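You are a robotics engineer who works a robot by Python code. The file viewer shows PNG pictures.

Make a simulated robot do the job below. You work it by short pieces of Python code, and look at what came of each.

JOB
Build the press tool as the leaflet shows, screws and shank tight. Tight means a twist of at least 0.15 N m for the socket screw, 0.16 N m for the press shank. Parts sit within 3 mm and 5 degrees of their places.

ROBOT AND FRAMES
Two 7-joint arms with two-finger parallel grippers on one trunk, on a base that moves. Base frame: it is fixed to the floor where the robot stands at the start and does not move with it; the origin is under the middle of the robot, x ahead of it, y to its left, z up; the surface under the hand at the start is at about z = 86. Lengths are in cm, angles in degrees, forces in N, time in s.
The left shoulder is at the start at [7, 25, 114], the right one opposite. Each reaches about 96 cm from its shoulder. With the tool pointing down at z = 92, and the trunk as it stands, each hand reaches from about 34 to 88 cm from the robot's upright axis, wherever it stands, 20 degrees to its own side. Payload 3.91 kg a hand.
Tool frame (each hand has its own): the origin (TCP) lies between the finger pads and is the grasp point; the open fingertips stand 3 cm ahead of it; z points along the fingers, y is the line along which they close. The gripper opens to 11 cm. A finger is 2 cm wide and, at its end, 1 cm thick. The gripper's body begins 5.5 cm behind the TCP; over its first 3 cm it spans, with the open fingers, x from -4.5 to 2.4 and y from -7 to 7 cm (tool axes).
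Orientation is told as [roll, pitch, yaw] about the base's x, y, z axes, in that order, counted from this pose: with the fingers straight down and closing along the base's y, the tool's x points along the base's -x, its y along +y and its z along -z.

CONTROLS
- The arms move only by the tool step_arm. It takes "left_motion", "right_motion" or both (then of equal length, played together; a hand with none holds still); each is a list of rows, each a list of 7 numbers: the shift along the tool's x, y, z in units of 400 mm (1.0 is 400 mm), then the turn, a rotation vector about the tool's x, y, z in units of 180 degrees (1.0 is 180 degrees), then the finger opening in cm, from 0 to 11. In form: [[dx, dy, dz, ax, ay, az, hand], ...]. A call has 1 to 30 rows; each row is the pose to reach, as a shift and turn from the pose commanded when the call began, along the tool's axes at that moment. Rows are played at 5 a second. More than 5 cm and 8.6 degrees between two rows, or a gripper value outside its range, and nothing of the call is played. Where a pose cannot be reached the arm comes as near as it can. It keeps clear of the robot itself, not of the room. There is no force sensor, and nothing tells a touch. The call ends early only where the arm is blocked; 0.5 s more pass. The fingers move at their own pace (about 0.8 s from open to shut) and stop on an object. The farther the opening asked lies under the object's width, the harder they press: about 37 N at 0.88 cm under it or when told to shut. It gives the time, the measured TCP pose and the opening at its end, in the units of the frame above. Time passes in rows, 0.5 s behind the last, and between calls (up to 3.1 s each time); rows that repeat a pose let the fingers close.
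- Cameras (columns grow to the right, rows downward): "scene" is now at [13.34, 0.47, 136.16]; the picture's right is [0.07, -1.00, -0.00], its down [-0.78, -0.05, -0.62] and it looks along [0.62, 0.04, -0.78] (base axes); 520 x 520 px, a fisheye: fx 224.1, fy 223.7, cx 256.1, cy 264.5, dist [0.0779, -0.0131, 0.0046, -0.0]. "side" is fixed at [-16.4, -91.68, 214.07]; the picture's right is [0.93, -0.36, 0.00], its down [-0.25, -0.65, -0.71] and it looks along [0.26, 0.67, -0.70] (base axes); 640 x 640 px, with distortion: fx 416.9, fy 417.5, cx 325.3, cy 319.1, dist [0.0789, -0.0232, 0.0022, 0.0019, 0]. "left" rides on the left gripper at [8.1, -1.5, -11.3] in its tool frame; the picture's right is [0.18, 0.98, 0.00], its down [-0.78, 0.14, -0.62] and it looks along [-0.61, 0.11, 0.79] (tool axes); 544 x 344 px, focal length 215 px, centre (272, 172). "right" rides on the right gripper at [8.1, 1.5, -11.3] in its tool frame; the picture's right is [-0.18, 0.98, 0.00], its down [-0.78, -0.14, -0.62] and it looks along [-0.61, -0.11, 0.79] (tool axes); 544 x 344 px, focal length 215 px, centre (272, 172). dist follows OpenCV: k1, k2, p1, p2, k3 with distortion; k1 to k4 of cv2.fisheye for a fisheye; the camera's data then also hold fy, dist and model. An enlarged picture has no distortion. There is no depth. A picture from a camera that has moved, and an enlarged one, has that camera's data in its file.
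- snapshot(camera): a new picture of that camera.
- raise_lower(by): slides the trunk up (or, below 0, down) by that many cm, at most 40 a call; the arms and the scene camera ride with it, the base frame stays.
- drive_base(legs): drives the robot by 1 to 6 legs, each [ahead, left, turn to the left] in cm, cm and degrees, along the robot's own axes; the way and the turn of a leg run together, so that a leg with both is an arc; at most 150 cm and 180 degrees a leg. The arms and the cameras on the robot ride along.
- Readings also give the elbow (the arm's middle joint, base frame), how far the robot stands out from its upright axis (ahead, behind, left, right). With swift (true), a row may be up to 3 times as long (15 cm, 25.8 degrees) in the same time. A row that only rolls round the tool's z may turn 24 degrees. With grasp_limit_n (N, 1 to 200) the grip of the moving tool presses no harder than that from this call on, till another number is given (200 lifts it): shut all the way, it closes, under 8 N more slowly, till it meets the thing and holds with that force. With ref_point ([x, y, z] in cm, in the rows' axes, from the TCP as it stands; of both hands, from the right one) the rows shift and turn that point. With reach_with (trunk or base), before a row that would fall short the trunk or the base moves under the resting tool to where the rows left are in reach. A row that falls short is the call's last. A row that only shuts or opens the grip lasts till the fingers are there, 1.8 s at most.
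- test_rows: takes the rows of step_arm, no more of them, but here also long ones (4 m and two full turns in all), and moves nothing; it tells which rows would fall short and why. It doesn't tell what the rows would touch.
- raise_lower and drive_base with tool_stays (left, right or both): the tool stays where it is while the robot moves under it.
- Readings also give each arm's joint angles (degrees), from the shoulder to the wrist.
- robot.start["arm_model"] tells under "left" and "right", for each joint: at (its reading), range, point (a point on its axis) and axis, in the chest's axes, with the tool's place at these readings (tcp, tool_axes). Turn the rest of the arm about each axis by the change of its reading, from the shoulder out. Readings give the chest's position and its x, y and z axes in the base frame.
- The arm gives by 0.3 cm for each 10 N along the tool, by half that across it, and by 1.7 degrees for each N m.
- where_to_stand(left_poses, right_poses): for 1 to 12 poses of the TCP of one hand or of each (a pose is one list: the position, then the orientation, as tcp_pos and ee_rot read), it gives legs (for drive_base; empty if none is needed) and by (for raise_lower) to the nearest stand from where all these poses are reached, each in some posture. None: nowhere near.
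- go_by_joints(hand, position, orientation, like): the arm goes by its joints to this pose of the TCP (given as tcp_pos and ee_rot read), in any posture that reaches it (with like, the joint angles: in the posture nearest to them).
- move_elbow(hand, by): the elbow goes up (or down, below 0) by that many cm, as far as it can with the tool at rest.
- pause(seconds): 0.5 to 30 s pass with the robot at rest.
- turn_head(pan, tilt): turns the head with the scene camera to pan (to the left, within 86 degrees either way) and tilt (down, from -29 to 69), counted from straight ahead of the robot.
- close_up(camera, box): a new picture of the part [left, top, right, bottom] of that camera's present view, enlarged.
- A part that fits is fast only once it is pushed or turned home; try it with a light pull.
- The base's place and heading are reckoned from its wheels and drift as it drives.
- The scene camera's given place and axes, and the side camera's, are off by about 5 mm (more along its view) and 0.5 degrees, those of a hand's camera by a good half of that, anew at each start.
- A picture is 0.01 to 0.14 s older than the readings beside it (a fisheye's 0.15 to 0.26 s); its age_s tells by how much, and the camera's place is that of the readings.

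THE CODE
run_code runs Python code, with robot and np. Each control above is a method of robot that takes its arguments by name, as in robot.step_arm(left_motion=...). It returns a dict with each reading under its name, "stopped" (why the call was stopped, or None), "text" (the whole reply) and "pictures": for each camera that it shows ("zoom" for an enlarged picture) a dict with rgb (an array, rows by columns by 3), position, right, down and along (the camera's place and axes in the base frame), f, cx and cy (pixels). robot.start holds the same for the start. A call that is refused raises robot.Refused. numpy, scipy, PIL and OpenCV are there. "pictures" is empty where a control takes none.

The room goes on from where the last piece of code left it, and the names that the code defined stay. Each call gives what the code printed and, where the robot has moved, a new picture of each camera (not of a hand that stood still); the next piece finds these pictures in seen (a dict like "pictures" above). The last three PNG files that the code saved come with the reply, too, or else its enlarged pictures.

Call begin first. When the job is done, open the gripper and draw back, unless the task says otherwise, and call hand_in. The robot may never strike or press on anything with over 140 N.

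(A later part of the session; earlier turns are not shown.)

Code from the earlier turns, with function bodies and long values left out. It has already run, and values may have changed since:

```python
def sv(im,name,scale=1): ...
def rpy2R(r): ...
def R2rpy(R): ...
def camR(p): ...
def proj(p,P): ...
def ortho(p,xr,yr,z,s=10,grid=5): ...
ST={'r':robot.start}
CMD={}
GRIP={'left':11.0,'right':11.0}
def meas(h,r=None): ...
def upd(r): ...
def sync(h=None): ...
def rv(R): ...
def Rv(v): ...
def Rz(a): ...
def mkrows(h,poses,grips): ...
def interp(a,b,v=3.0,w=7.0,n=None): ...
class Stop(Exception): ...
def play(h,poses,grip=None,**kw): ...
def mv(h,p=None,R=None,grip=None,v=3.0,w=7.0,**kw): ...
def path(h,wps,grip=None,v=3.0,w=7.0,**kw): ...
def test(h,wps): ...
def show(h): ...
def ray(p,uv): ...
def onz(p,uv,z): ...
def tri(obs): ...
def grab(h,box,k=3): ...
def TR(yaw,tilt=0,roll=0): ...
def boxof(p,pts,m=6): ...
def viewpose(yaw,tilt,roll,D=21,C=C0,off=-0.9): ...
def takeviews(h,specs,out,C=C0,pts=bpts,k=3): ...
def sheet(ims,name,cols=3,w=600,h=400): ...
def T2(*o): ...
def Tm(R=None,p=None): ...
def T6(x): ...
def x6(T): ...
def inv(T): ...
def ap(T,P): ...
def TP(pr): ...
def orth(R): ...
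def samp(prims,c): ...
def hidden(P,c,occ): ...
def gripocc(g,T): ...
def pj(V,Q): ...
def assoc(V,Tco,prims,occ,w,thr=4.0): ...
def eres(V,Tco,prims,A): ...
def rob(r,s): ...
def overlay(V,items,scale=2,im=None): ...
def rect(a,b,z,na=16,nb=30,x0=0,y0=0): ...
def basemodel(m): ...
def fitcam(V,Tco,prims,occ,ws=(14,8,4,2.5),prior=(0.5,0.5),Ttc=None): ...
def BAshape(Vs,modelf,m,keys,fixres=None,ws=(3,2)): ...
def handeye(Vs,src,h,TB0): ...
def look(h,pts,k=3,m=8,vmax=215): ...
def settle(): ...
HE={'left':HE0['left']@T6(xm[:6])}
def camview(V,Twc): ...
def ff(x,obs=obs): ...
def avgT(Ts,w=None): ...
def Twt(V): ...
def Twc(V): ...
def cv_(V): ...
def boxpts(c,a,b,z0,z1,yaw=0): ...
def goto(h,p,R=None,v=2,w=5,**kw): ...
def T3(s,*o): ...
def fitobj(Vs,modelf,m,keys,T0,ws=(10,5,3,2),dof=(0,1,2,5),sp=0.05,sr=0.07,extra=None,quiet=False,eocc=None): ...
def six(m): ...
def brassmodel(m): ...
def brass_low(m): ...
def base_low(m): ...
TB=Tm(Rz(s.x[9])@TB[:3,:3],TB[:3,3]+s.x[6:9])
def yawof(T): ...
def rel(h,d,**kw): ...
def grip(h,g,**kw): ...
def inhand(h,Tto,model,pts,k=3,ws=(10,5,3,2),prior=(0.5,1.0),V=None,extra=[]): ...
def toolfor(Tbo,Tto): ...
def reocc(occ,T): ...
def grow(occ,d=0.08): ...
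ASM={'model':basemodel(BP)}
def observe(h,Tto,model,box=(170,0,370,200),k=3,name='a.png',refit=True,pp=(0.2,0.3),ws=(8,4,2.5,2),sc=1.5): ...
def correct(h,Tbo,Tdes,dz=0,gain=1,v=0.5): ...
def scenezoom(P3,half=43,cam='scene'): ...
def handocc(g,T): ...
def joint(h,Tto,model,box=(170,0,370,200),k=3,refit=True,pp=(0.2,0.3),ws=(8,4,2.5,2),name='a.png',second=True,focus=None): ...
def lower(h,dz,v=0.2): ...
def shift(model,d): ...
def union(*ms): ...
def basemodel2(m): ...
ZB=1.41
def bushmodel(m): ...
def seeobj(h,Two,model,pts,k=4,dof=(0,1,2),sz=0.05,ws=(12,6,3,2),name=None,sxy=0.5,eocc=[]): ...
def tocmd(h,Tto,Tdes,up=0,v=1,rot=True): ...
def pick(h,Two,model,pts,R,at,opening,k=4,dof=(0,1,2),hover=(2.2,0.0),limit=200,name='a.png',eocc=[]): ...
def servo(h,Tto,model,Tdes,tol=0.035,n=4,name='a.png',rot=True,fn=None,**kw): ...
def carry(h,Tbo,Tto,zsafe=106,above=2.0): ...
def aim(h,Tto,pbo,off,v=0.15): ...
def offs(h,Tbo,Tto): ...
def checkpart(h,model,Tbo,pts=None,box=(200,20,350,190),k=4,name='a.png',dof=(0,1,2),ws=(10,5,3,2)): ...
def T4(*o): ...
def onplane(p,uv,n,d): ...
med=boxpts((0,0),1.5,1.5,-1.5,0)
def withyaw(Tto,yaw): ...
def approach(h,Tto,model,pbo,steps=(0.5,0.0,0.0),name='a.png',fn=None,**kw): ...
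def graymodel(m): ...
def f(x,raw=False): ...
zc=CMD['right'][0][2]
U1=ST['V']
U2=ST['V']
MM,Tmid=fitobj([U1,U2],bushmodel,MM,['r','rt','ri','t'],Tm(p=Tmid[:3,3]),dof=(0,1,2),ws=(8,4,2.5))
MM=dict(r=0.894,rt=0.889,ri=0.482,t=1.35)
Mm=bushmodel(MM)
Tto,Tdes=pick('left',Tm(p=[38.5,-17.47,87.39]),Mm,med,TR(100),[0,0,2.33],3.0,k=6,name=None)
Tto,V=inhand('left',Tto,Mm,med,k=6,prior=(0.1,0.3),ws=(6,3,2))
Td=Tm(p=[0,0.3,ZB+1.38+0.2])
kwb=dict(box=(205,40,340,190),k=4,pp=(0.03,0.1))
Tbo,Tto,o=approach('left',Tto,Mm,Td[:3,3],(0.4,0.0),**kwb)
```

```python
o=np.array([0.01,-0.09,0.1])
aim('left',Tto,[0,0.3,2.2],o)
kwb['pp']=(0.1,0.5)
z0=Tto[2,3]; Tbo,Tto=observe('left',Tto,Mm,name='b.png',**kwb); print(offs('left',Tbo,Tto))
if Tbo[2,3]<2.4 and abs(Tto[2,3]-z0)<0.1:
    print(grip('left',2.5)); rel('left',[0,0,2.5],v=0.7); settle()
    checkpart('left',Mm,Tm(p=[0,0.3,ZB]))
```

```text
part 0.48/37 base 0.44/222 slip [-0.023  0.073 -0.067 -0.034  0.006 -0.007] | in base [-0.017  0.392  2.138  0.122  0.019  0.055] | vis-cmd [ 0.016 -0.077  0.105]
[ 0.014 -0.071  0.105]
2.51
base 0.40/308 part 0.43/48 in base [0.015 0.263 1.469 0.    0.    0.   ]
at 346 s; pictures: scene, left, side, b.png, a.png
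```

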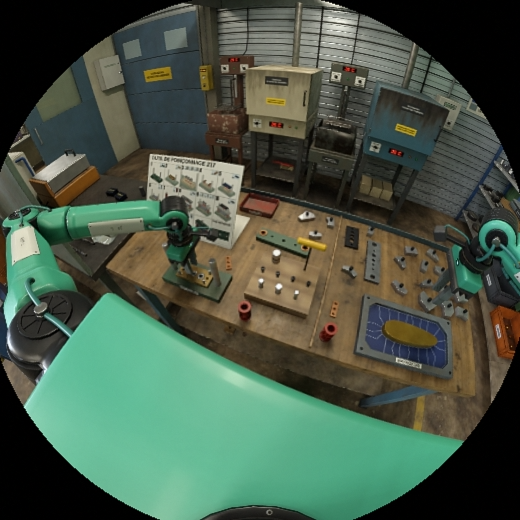

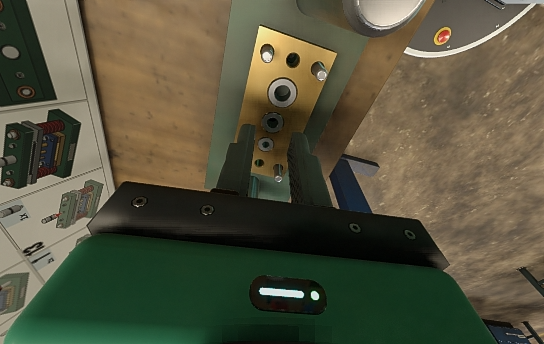

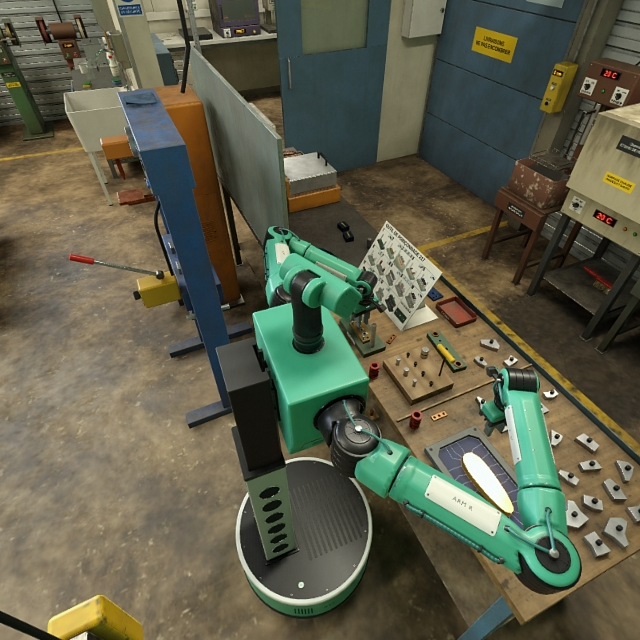

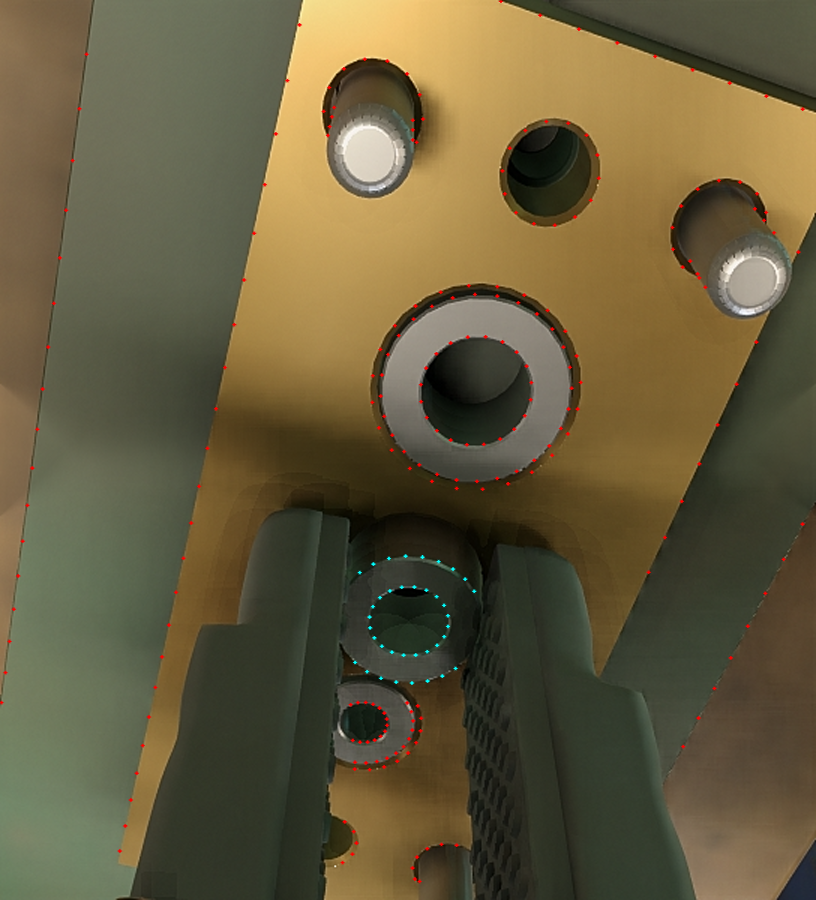

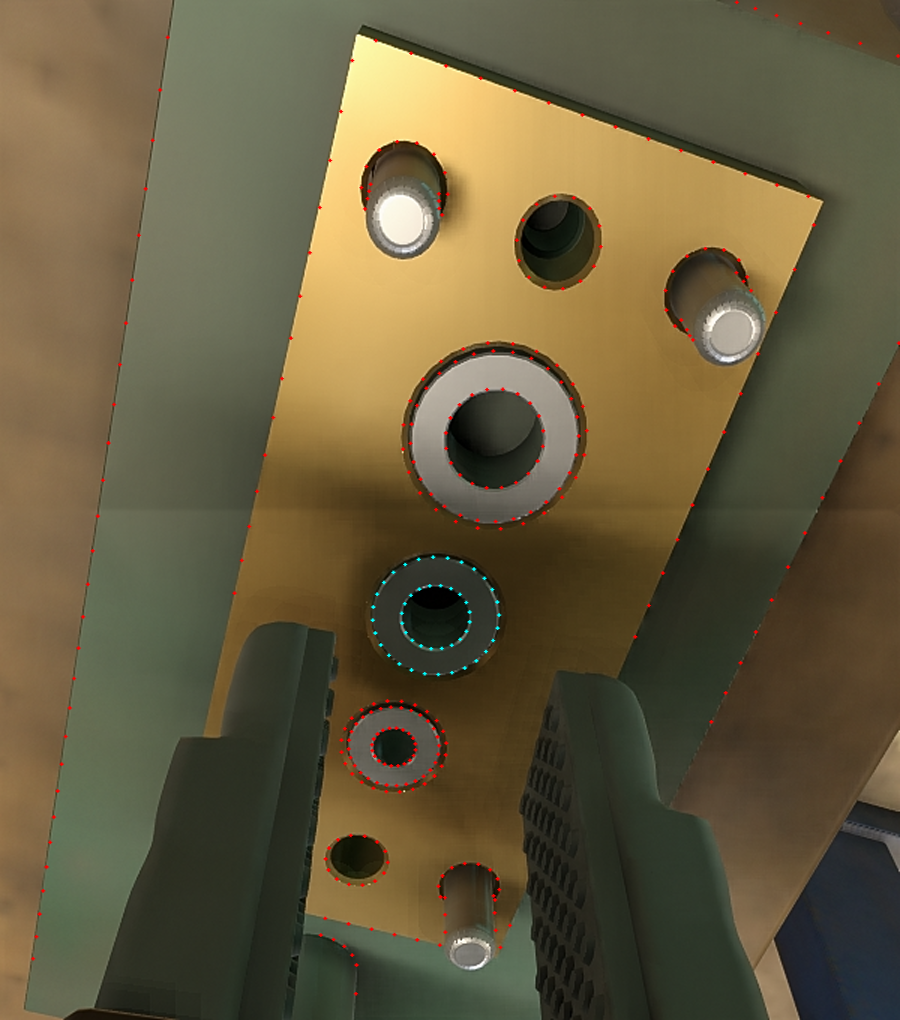

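```python
ASM['model']=union(ASM['model'],shift(([q for q in Mm[0][:2]],[]),[0,0.3,ZB-0.01]))
def boxsurf(lo,hi,d=0.5):
    ax=[np.linspace(lo[i],hi[i],max(2,int(np.ceil((hi[i]-lo[i])/d))+1)) for i in range(3)]
    G=np.stack(np.meshgrid(*ax,indexing='ij'),-1); m=np.ones(G.shape[:3],bool); m[1:-1,1:-1,1:-1]=False; return G[m]
def cylsurf(r,z0,z1,d=0.5):
    a=np.linspace(0,2*np.pi,int(2*np.pi*r/d)+4); o=[np.stack([r*np.cos(a),r*np.sin(a),0*a+z],1) for z in np.linspace(z0,z1,int((z1-z0)/d)+2)]
    o+=[np.stack([q*np.cos(a),q*np.sin(a),0*a+z],1) for z in(z0,z1) for q in np.arange(0.3,r,d)]; return np.concatenate(o)
def handpts(h,g):
    P={}
    P['tip']=np.concatenate([boxsurf((-1,g/2,1.2),(1,g/2+1.05,3),0.3)*[1,s,1] for s in(1,-1)])
    P['finger']=np.concatenate([boxsurf((-1,g/2,-5.5),(1,g/2+1.65,1.2),0.4)*[1,s,1] for s in(1,-1)])
    P['body']=boxsurf((-2.4,-max(6.1,g/2+1.7),-10.6),(2.4,max(6.1,g/2+1.7),-5.5))
    P['bump']=boxsurf((-4.5,-3,-10.6),(-2.4,3,-5.5))
    P['flange']=cylsurf(4.3,-14.5,-10.6)
    P['cam']=np.r_[ap(HE[h],boxsurf((-1.8,-1.8,-2.8),(1.8,1.8,0.1),0.4)),boxsurf((3.5,-2.3,-13.8),(8,2.3,-11.8))]
    u=np.random.RandomState(0).randn(700,3); P['wrist']=u/np.linalg.norm(u,axis=1)[:,None]*6.3+[0,0,-19]
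    return P
def dcaps(P,a,b,r):
    a=np.array(a,float); d=np.array(b,float)-a; t=np.clip((P-a)@d/(d@d),0,1); return np.linalg.norm(P-a-np.outer(t,d),axis=1)-r
def dcyl(P,c,r,z1):
    a=np.hypot(P[:,0]-c[0],P[:,1]-c[1])-r; b=P[:,2]-z1; return np.where((a>0)&(b>0),np.hypot(a,b),np.maximum(a,b))
def dbox(P,T,half):
    q=abs(ap(inv(T),P))-np.array(half); return np.linalg.norm(np.maximum(q,0),axis=1)+np.minimum(q.max(1),0)
def leafT():
    a,b,c=np.array([58.6,11.4,86.]),np.array([56.,53.4,86.]),np.array([72.5,12.1,113.3]); y=(b-a)/np.linalg.norm(b-a); z=c-a; z-=y*(z@y); L=np.linalg.norm(z); z/=L
    return Tm(np.c_[np.cross(y,z),y,z],(a+b)/2+z*L/2),(0.3,21.3,L/2+0.3)
OB={'pillarR':lambda P:dcyl(P,ap(TB,[0,-8.4,0]),1.0,TB[2,3]+12.35),'pillarL':lambda P:dcyl(P,ap(TB,[0,8.4,0]),0.9,TB[2,3]+12.35),
 'leaflet':lambda P:dbox(P,*leafT()),'key':lambda P:np.minimum(dcaps(P,(58.5,-20.9,102.1),(57.9,-12.4,102.1),1.0),dcaps(P,(58.27,-16.7,89),(58.2,-16.7,102),0.3)),
 'stand':lambda P:dbox(P,Tm(Rz(3.5),[51.8,-12.05,87.7]),(9,10,1.8)),'shank':lambda P:dcyl(P,(57.7,-6.7),1.3,94.2),
 'punches':lambda P:np.min([dcyl(P,c,0.9,92.9) for c in((47.08,-17.35),(46.75,-11.87),(46.41,-6.4))],0),
 'spring1':lambda P:dcyl(P,(36.5,-6),1.8,93),'spring2':lambda P:dcyl(P,(40,-30.3),1.8,93),
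 'base':lambda P:dbox(P,TB@Tm(p=[0,0,-1.25]),(5,11,1.25)),'table':lambda P:P[:,2]-86.0}
def clear(h,p,R,g=None,skip=(),lim=3.0,quiet=False):
    H=handpts(h,GRIP[h] if g is None else g); out=[]
    for nm,Pt in H.items():
        W=ap(Tm(R,p),Pt)
        for o,fn in OB.items():
            if o not in skip:
                d=fn(W).min()
                if d<lim: out.append((round(float(d),2),nm,o))
    out.sort()
    if not quiet: print('clear',out[:6])
    return out[0][0] if out else lim
rel('left',[0,0,12],v=2)
cp=boxpts((52.2,8.65),3.3,3.3,86,87)
goto('left',[52,8.5,107],TR(122)); 
p=np.array([52.2,8.65,98]); clear('left',p,TR(122),7); goto('left',p,TR(122),grip=7.5); settle()
U1=look('left',cp,5)
R=TR(122,18); p=np.array([52.2,8.65,86.5])-R@[0,0,9]; clear('left',p,R,7.5); goto('left',p,R); settle()
U2=look('left',cp,5)
R=TR(60,10); p=np.array([52.2,8.65,86.5])-R@[0,0,17]; clear('left',p,R,7.5); rel('left',[0,0,8]); goto('left',p,R); settle()
U3=look('left',cp,5)
for v,n in zip((U1,U2,U3),'abc'): sv(v['rgb'],n+'.png',1)
```

```text
clear []
clear [(2.8, 'body', 'pillarR')]
clear []
at 358 s; pictures: scene, left, side, a.png, b.png, c.png
```

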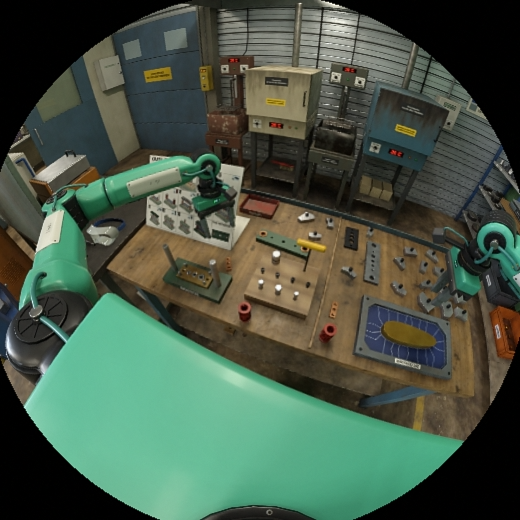

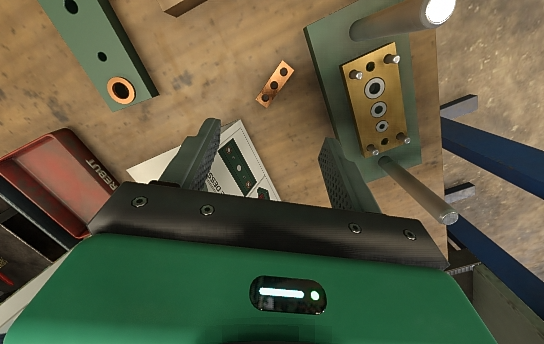

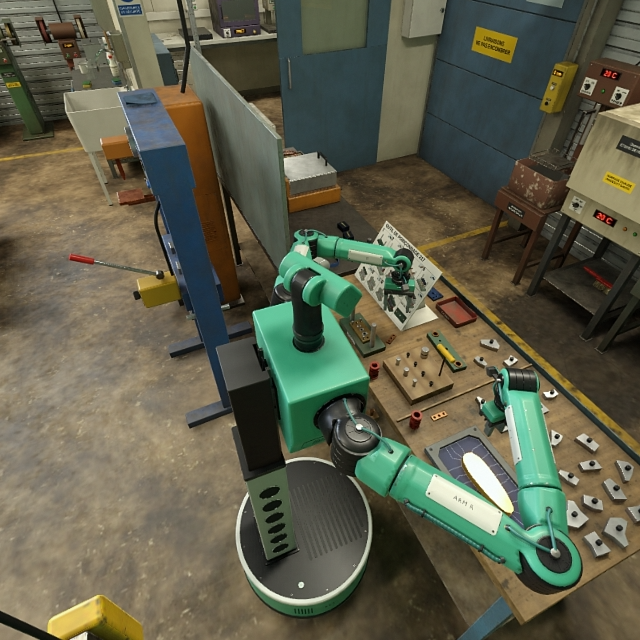

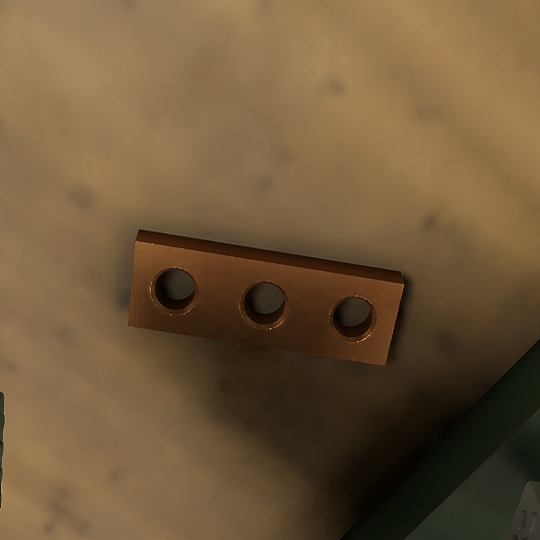

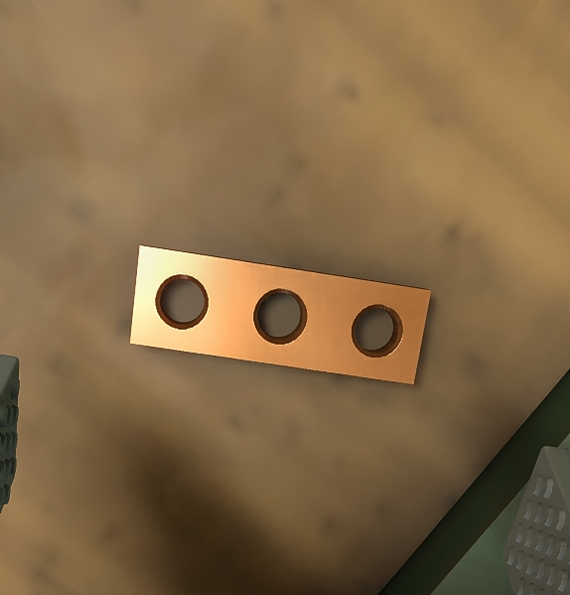

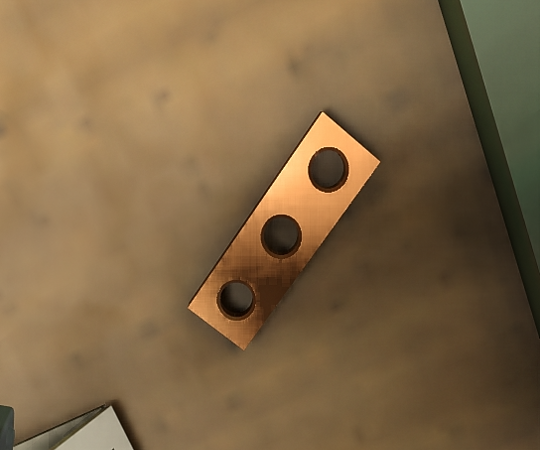

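```python
a_,e=T3(1,(U1,174,291),(U2,181,301),(U3,236,300)); b_,e2=T3(1,(U1,352,319),(U2,377,331),(U3,328,170)); print(a_,b_,e,e2)
def cumodel(m):
    return rect(m['a'],m['b'],0,8,8)[:2]+rect(m['a'],m['b'],0,24,8)[2:]+[('c',(x,0,0),m['r'],18) for x in(-1.9,0,1.9)]+[('l',(-m['a'],s*m['b'],-m['t']),(m['a'],s*m['b'],-m['t']),12) for s in(1,-1)],[('b',(-m['a']+.01,-m['b']+.01,-m['t']+.01),(m['a']-.01,m['b']-.01,-.01))]
d=a_-b_; MC,Tc=fitobj([U1,U2,U3],cumodel,dict(a=2.8,b=0.9,t=0.6,r=0.5),['a','b','t','r'],Tm(Rz(np.degrees(np.arctan2(d[1],d[0]))),(a_+b_)/2),ws=(6,3,2))
sheet([overlay(v,[(v['Tco'],*cumodel(MC))],1.2) for v in (U1,U2,U3)],'a.png',3,650,700)
TILT=18
for yaw,y in((93.5,-4.7),(273.5,4.7)):
    R=TR(yaw,TILT); at=np.array([-0.3,0,2.67]); p=ap(TB,[0,y,ZB+0.6])-R@at
    print('tip corners z over spacer bottom',[(ap(Tm(R,p),[x,0,3])[2]-TB[2,3]-ZB).round(2) for x in(-1,1)]); clear('left',p,R,6.6,skip=('base','table'))
    test('left',[([41,15,110],TR(120)),([41,15,110],TR(yaw if yaw<200 else 200)),([41,15,110],R),(p,R)])
```

```text
[53.792  9.83  86.87 ] [50.615  7.759 86.804] [0.03  0.069 0.06 ] [0.035 0.06  0.049]
med 0.12 n [128, 130, 130] pose [52.187  8.803 86.775  0.     0.    33.347] {'a': 2.801, 'b': 0.899, 't': 0.786, 'r': 0.502}
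tip corners z over spacer bottom [np.float64(0.07), np.float64(0.69)]
clear [(2.66, 'body', 'pillarR')]
every row is in reach
tip corners z over spacer bottom [np.float64(0.07), np.float64(0.69)]
clear [(2.76, 'body', 'pillarL')]
left hand would fall short: row 3, 4 (row 3: joint 7 at its end (1 is at the shoulder); short by 0.2 cm and 40.0 degrees; another posture of the arm reaches the last pose; with reach_with the robot looks for a place from which the rows are in reach)
at 358 s; pictures: scene, side, a.png
```

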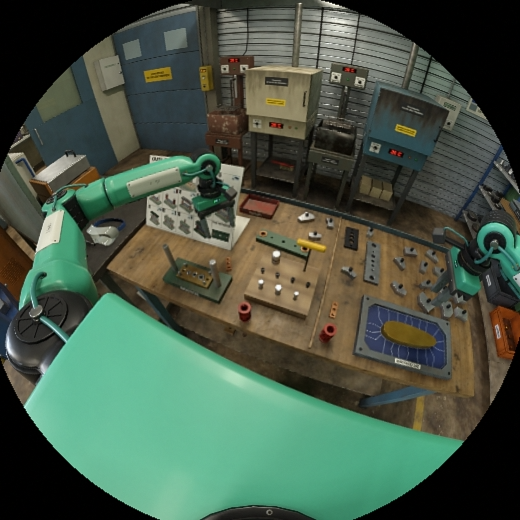

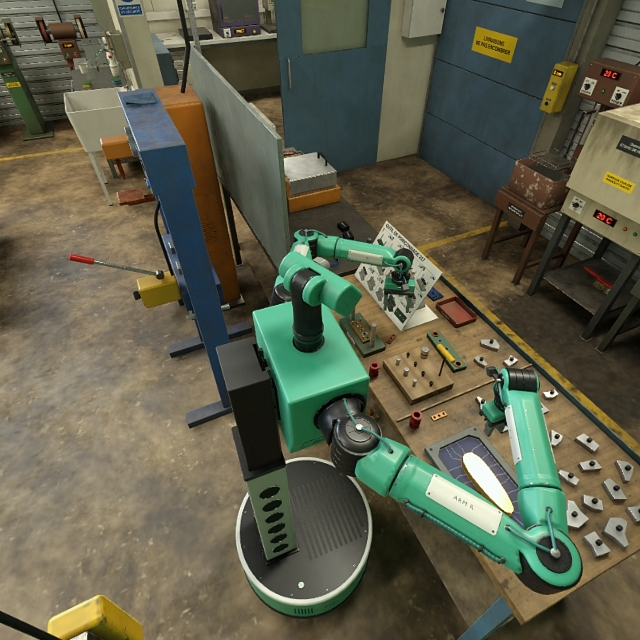

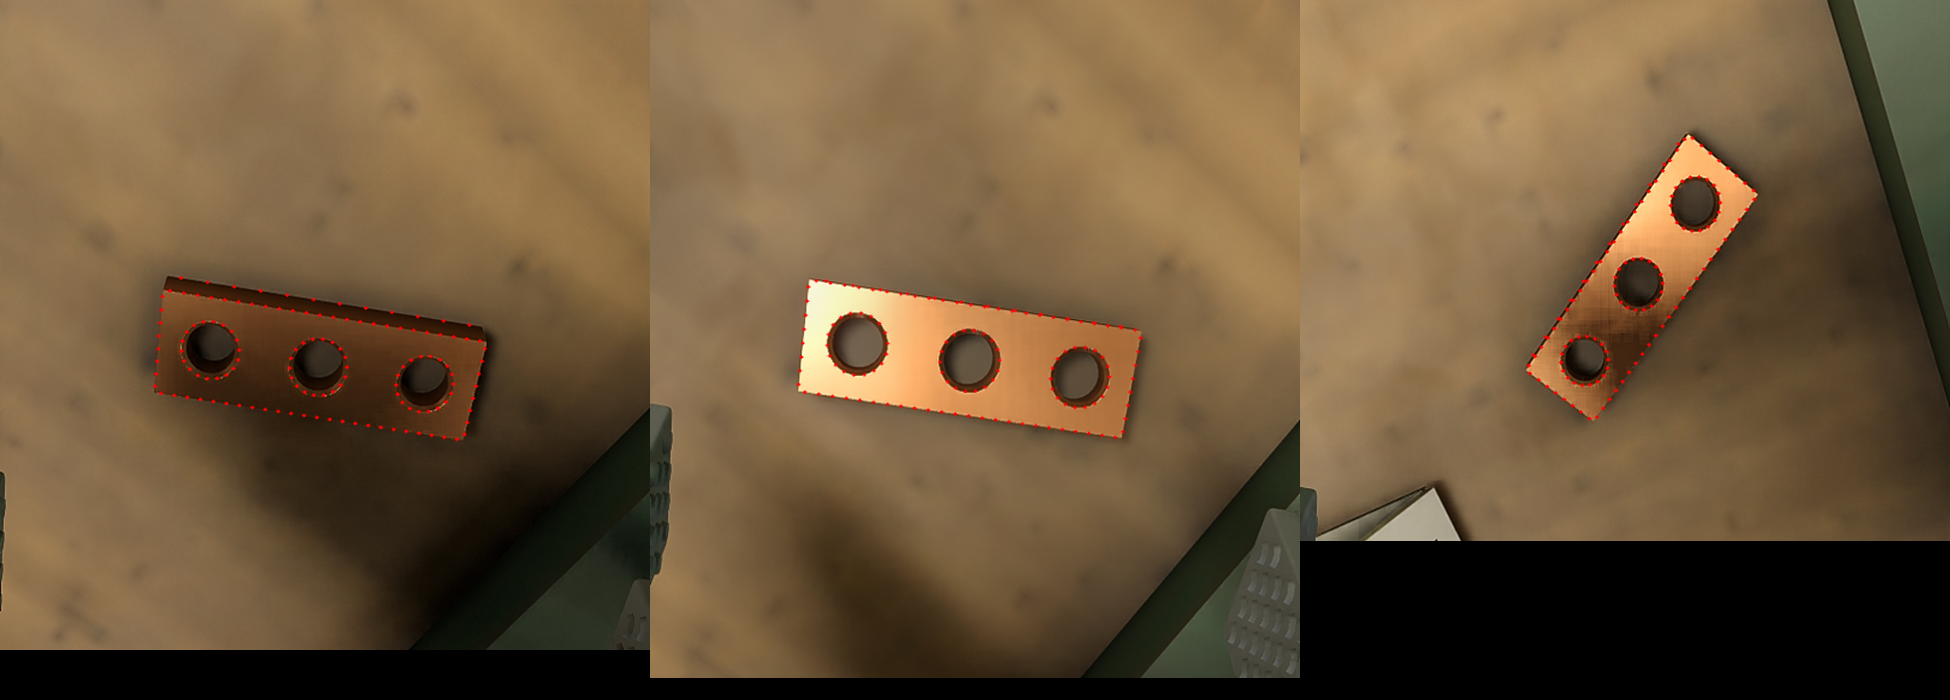

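```python
MC=dict(a=2.8,b=0.9,t=0.8,r=0.5); Mc=cumodel(MC); cup=boxpts((0,0),3.1,1.2,-0.9,0)
R=TR(yawof(Tc)+90,16); at=[-0.2,0,2.53]; p=Tc[:3,3]-R@at; clear('left',p,R,6.8)
goto('left',p+[0,0,14],R,grip=6.8)
clear('left',p+[0,0,7],R,6.8)
Tto,Tdes=pick('left',Tc,Mc,cup,R,at,6.8,k=4,dof=(0,1,2,5))
```

```text
clear [(0.1, 'tip', 'table'), (0.39, 'finger', 'base'), (0.99, 'tip', 'base'), (1.83, 'finger', 'table'), (2.02, 'tip', 'leaflet'), (2.38, 'finger', 'leaflet')]
clear [(2.8, 'body', 'pillarR')]
see: med 0.09 n 130 shift [-0.063 -0.003  0.036  0.027]
 in tool [-1.038  0.151  4.903]
see: med 0.14 n 130 shift [-0.059 -0.026 -0.055  0.065]
 in tool [-0.067  0.028  2.434] turn [-0.103  0.059  0.099]
left t 365.0 p [51.71  9.18 89.11] rpy [-0.1, 16.0, 123.5] g 6.79 | m-c [ 0.007 -0.092  0.16 ] [ 0.12 -0.15  0.29] | q [58.7, 67.0, -82.5, 109.3, -105.1, 58.4, -14.1] el [21.87, 37.05, 118.34] chest [0.22, -24.26, 127.27]
at 365 s; pictures: scene, left, side, a.png
```

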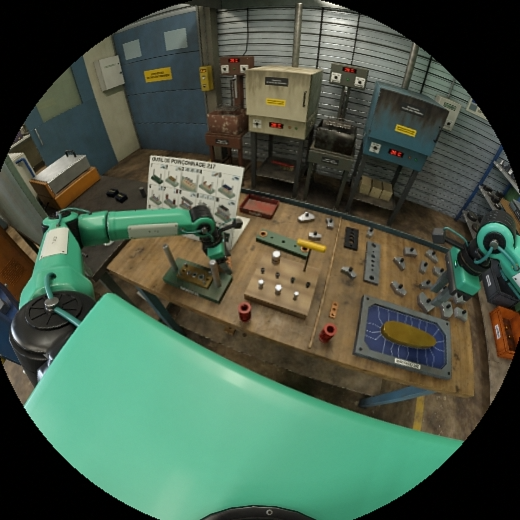

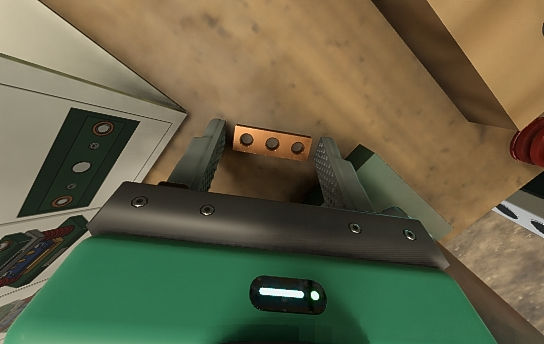

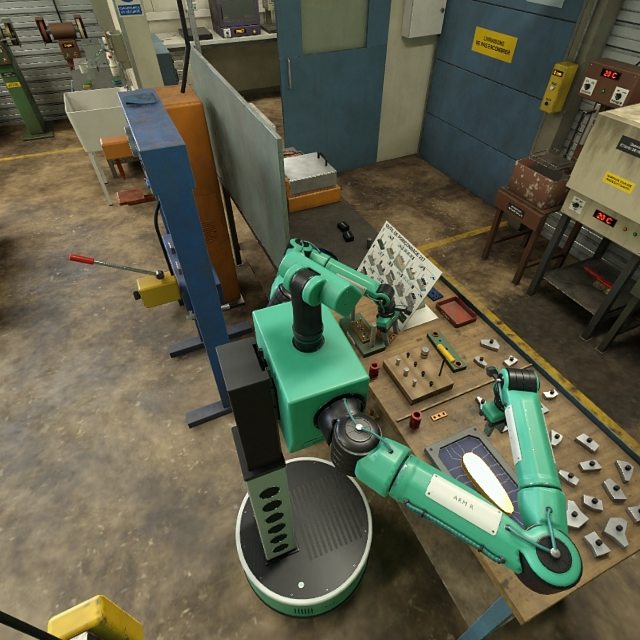

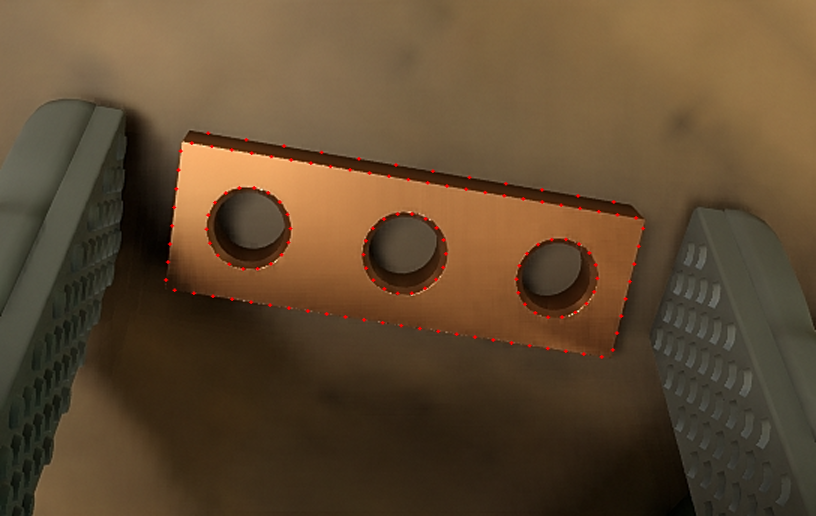

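```python
rel('left',[0,0,0.06],v=0.3)
print(grip('left',0)); Tto[1,3]=0
rel('left',[0,0,3],v=1); settle()
Tto,V=inhand('left',Tto,Mc,cup,k=4,prior=(0.2,1.0),ws=(8,4,2)); print(Tto[:3,3],rv(Tto[:3,:3]@Tdes[:3,:3].T))
sv(overlay(V,[(V['Tcp'],*Mc)],1.5),'b.png')
Td=Tm(p=[0,-4.7,3.08+0.8+0.2])
p,R=toolfor(Td,Tto)
for dz in (0,4,8,12): clear('left',p+[0,0,dz],R)
carry('left',Td,Tto,zsafe=106,above=1.0)
kwc=dict(box=(205,40,340,190),k=4,pp=(0.05,0.3))
Tbo,Tto,o=approach('left',Tto,Mc,Td[:3,3],(0.4,0.0),**kwc); print(o)
```

```text
5.48
in hand: med 0.14 n 114 change [ 0.002 -0.002 -0.016  0.006 -0.016 -0.042]
[-0.07  -0.002  2.449] [-0.099  0.053  0.144]
clear [(1.52, 'tip', 'pillarR'), (2.01, 'finger', 'pillarR'), (2.52, 'body', 'pillarR')]
clear [(1.52, 'tip', 'pillarR'), (2.01, 'finger', 'pillarR')]
clear [(1.52, 'tip', 'pillarR'), (2.36, 'finger', 'pillarR')]
clear []
left t 374.3 p [41.63 10.75 95.87] rpy [-0.1, 16.0, 93.6] g 5.48 | m-c [ 0.007 -0.011 -0.044] [-0.05 -0.04 -0.04] | q [59.1, 80.8, -79.0, 124.6, -93.9, 65.0, -45.1] el [14.31, 39.99, 123.25] chest [0.27, -24.28, 127.1]
part 0.15/113 base 0.32/184 slip [-0.002  0.     0.001 -0.013  0.004  0.022] | in base [ 0.005 -4.714  5.092 -0.038 -0.043  0.05 ] | vis-cmd [ 0.006 -0.013  0.011]
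part 0.14/113 base 0.35/171 slip [ 0.     0.    -0.001 -0.016 -0.001  0.007] | in base [ 0.089 -4.726  4.561 -0.03  -0.067  0.028] | vis-cmd [ 0.096 -0.035  0.093]
part 0.14/114 base 0.38/172 slip [-0.     0.    -0.002 -0.021  0.003 -0.001] | in base [ 0.064 -4.626  4.087 -0.107 -0.063  0.042] | vis-cmd [0.125 0.051 0.075]
[0.098 0.011 0.071]
at 377 s; pictures: scene, left, side, b.png, a.png
```

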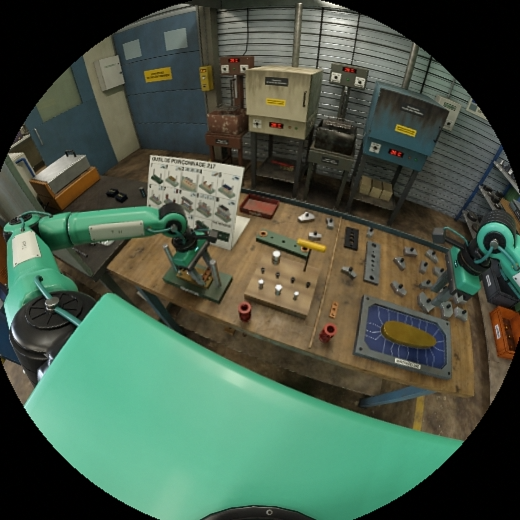

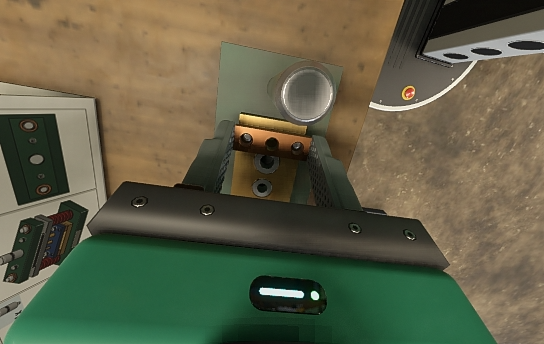

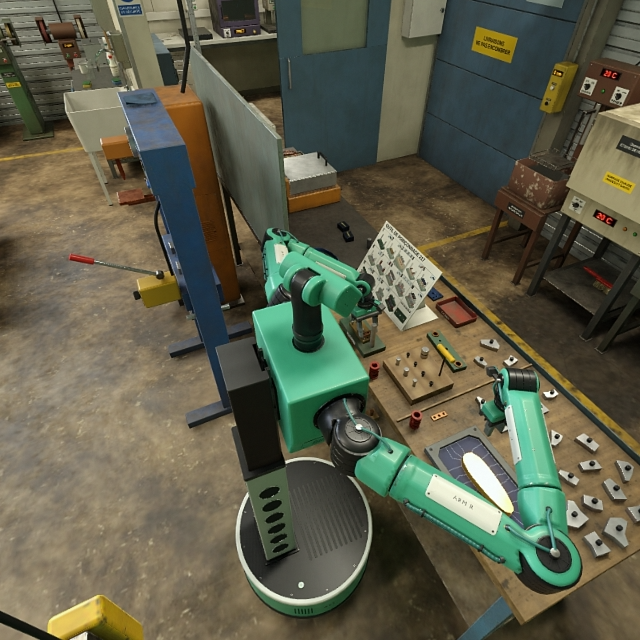

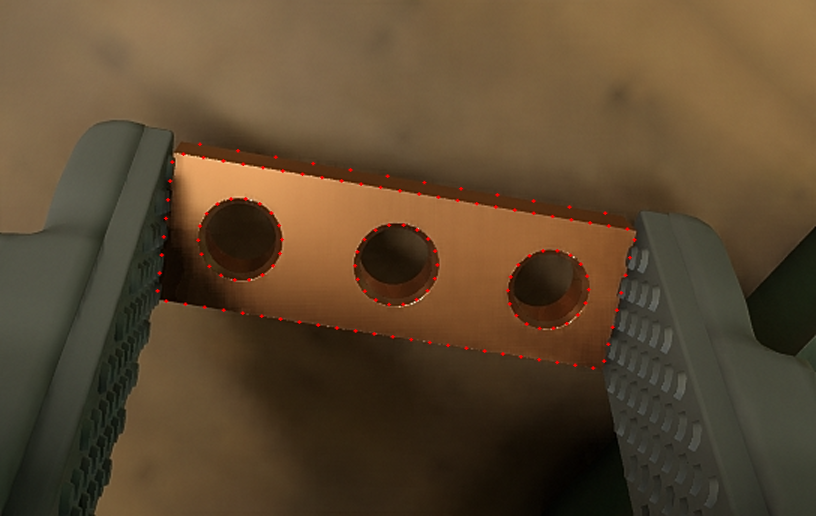

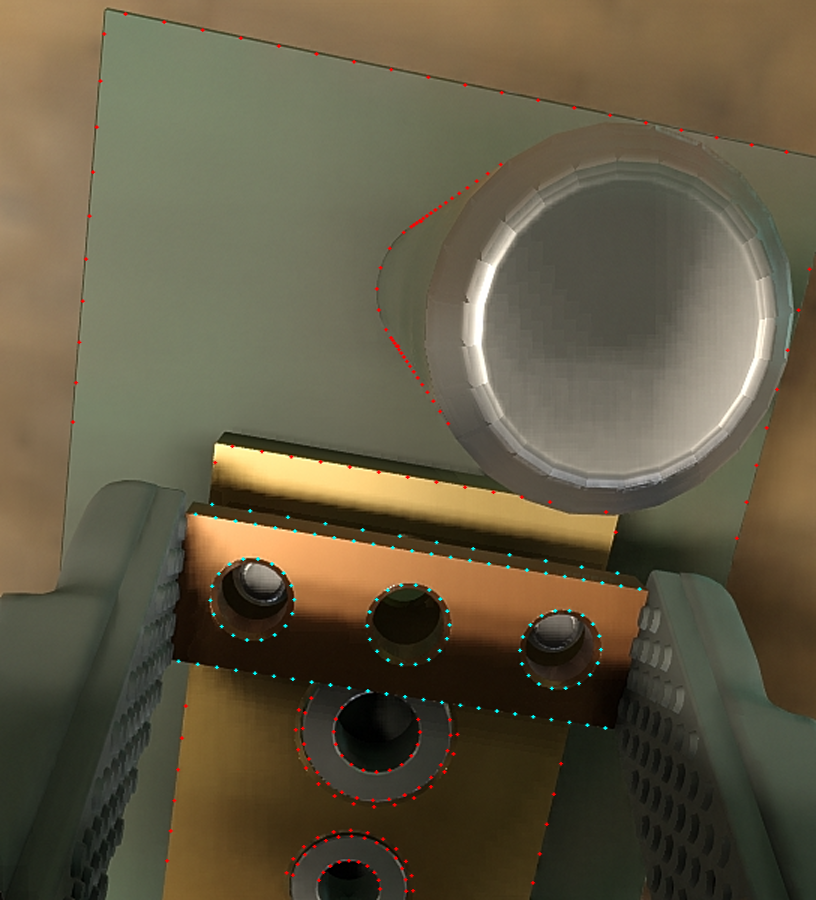

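```python
def insert(h,Tto,model,xy,zs,o,kw,slipmax=0.12,lag=0.3,fn=None):
    fn=fn or observe
    for z in zs:
        aim(h,Tto,[xy[0],xy[1],z],o); T0=Tto
        Tbo,Tto=fn(h,Tto,model,**kw); sl=x6(inv(T0)@Tto)
        if Tbo[2,3]-z>lag or np.linalg.norm(sl[:3])>slipmax or abs(sl[3:]).max()>2: print('HELD UP'); return Tbo,Tto,False
        oo=offs(h,Tbo,Tto); o=np.array(o,float); o[2]=0.5*o[2]+0.5*oo[2]
    return Tbo,Tto,True
kwc['pp']=(0.2,2)
Tbo,Tto,ok=insert('left',Tto,Mc,(0,-4.7),(3.35,2.7,2.25),[0.11,0.02,0.07],kwc); show('left')
```

```text
part 0.13/111 base 0.33/159 slip [ 0.002 -0.002  0.01  -0.062 -0.034  0.001] | in base [-0.037 -4.721  3.453 -0.109 -0.29   0.093] | vis-cmd [ 0.06  -0.002  0.163]
part 0.12/96 base 0.33/149 slip [-0.001 -0.     0.007  0.105 -0.097 -0.024] | in base [-0.025 -4.725  2.863  0.076 -0.045  0.024] | vis-cmd [ 0.091 -0.009  0.274]
part 0.12/76 base 0.31/146 slip [-0.    -0.003  0.014  0.062 -0.006 -0.031] | in base [ 0.021 -4.729  2.261  0.13  -0.127 -0.037] | vis-cmd [ 0.133 -0.008  0.193]
left t 382.0 p [41.58 10.67 93.08] rpy [0.0, 15.9, 93.6] g 5.48 | m-c [ 0.065 -0.072  0.205] [ 0.04  0.06 -0.07] | q [59.3, 79.4, -83.5, 122.7, -96.5, 61.5, -45.3] el [15.05, 39.91, 122.65] chest [0.16, -24.06, 127.23]
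at 382 s; pictures: scene, left, side, a.png
```

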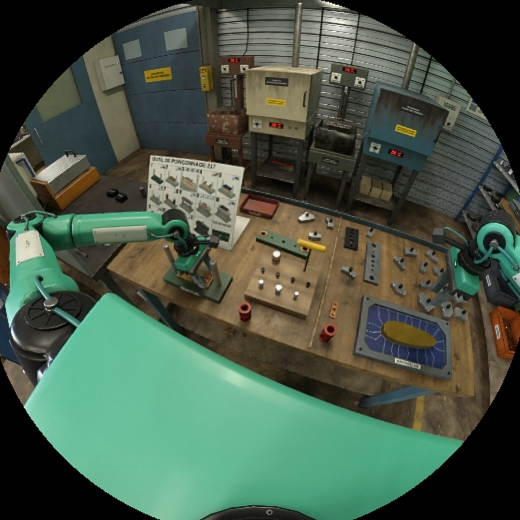

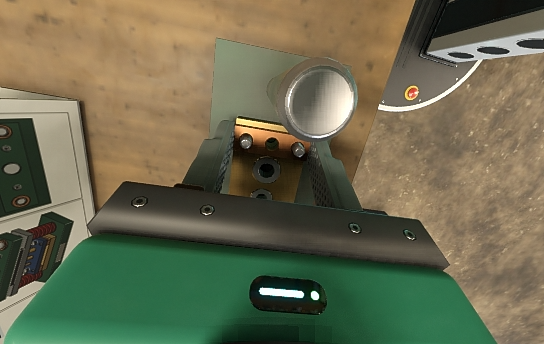

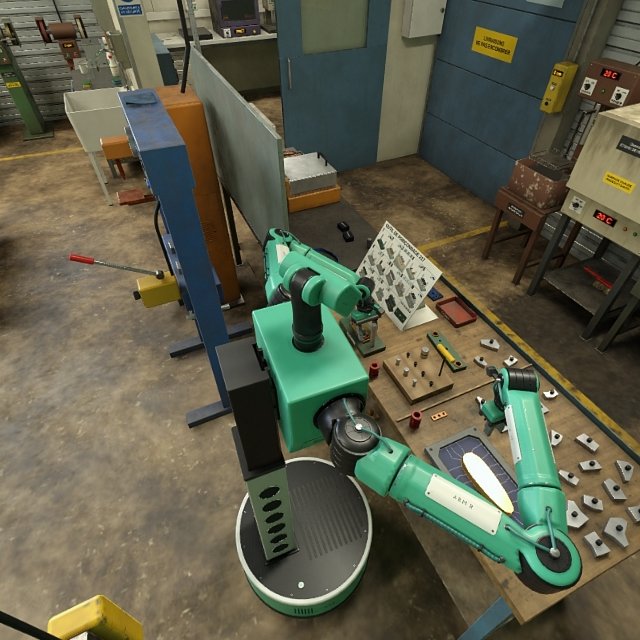

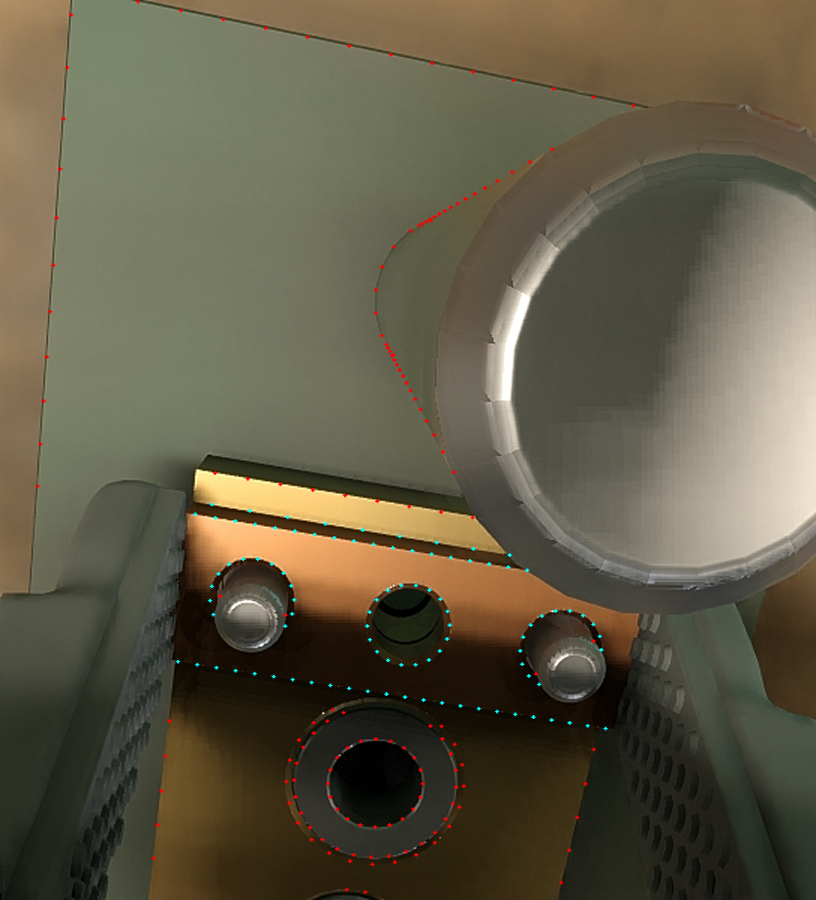

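```python
lower('left',0.2)
print(grip('left',6.6)); rel('left',[0,0,3],v=0.7); settle()
checkpart('left',Mc,Tm(p=[0,-4.7,ZB+0.8]),name='b.png')
ASM['model']=union(ASM['model'],shift(Mc,[0,-4.7,ZB+0.8]))
rel('left',[0,0,13],v=2)
goto('right',[45,-62,114])
R=TR(93.5,16); at=[-0.2,0,2.56]; Tc2=Tm(Rz(3.5),[50.25,-30.03,86.78]); p=Tc2[:3,3]-R@at
for dz in (0,5,10,15,20): clear('left',p+[0,0,dz],R,6.8)
goto('left',[47,-10,111],R); goto('left',p+[0,0,21],R); goto('left',p+[0,0,6],R); settle(); show('left')
Tto=seeobj('left',Tc2,Mc,boxpts((0,0),3.5,1.8,-1,0),4,dof=(0,1,2,5),ws=(20,10,5,3,2),name='a.png'); Tc2=Twt(ST['V'])@Tto; print(x6(Tc2))
```

```text
m-c [ 0.065 -0.062  0.405] g 5.48
6.59
base 0.41/201 part 0.12/120 in base [ 0.018 -4.724  2.237  0.     0.     0.   ]
clear [(0.14, 'tip', 'table'), (1.87, 'finger', 'table')]
clear []
clear []
clear []
clear []
left t 398.6 p [ 50.19 -29.6   95.3 ] rpy [0.0, 15.9, 93.6] g 6.59 | m-c [-0.029 -0.082  0.004] [0.1  0.01 0.1 ] | q [70.2, 19.3, -87.7, 102.6, -108.4, 73.8, -3.7] el [43.05, 12.04, 114.66] chest [0.3, -24.48, 127.51]
see: med 0.16 n 124 shift [-0.057  0.109 -0.006 -1.337]
[ 50.186 -29.924  86.774   0.      0.      2.163]
at 399 s; pictures: scene, right, left, side, b.png, a.png
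```

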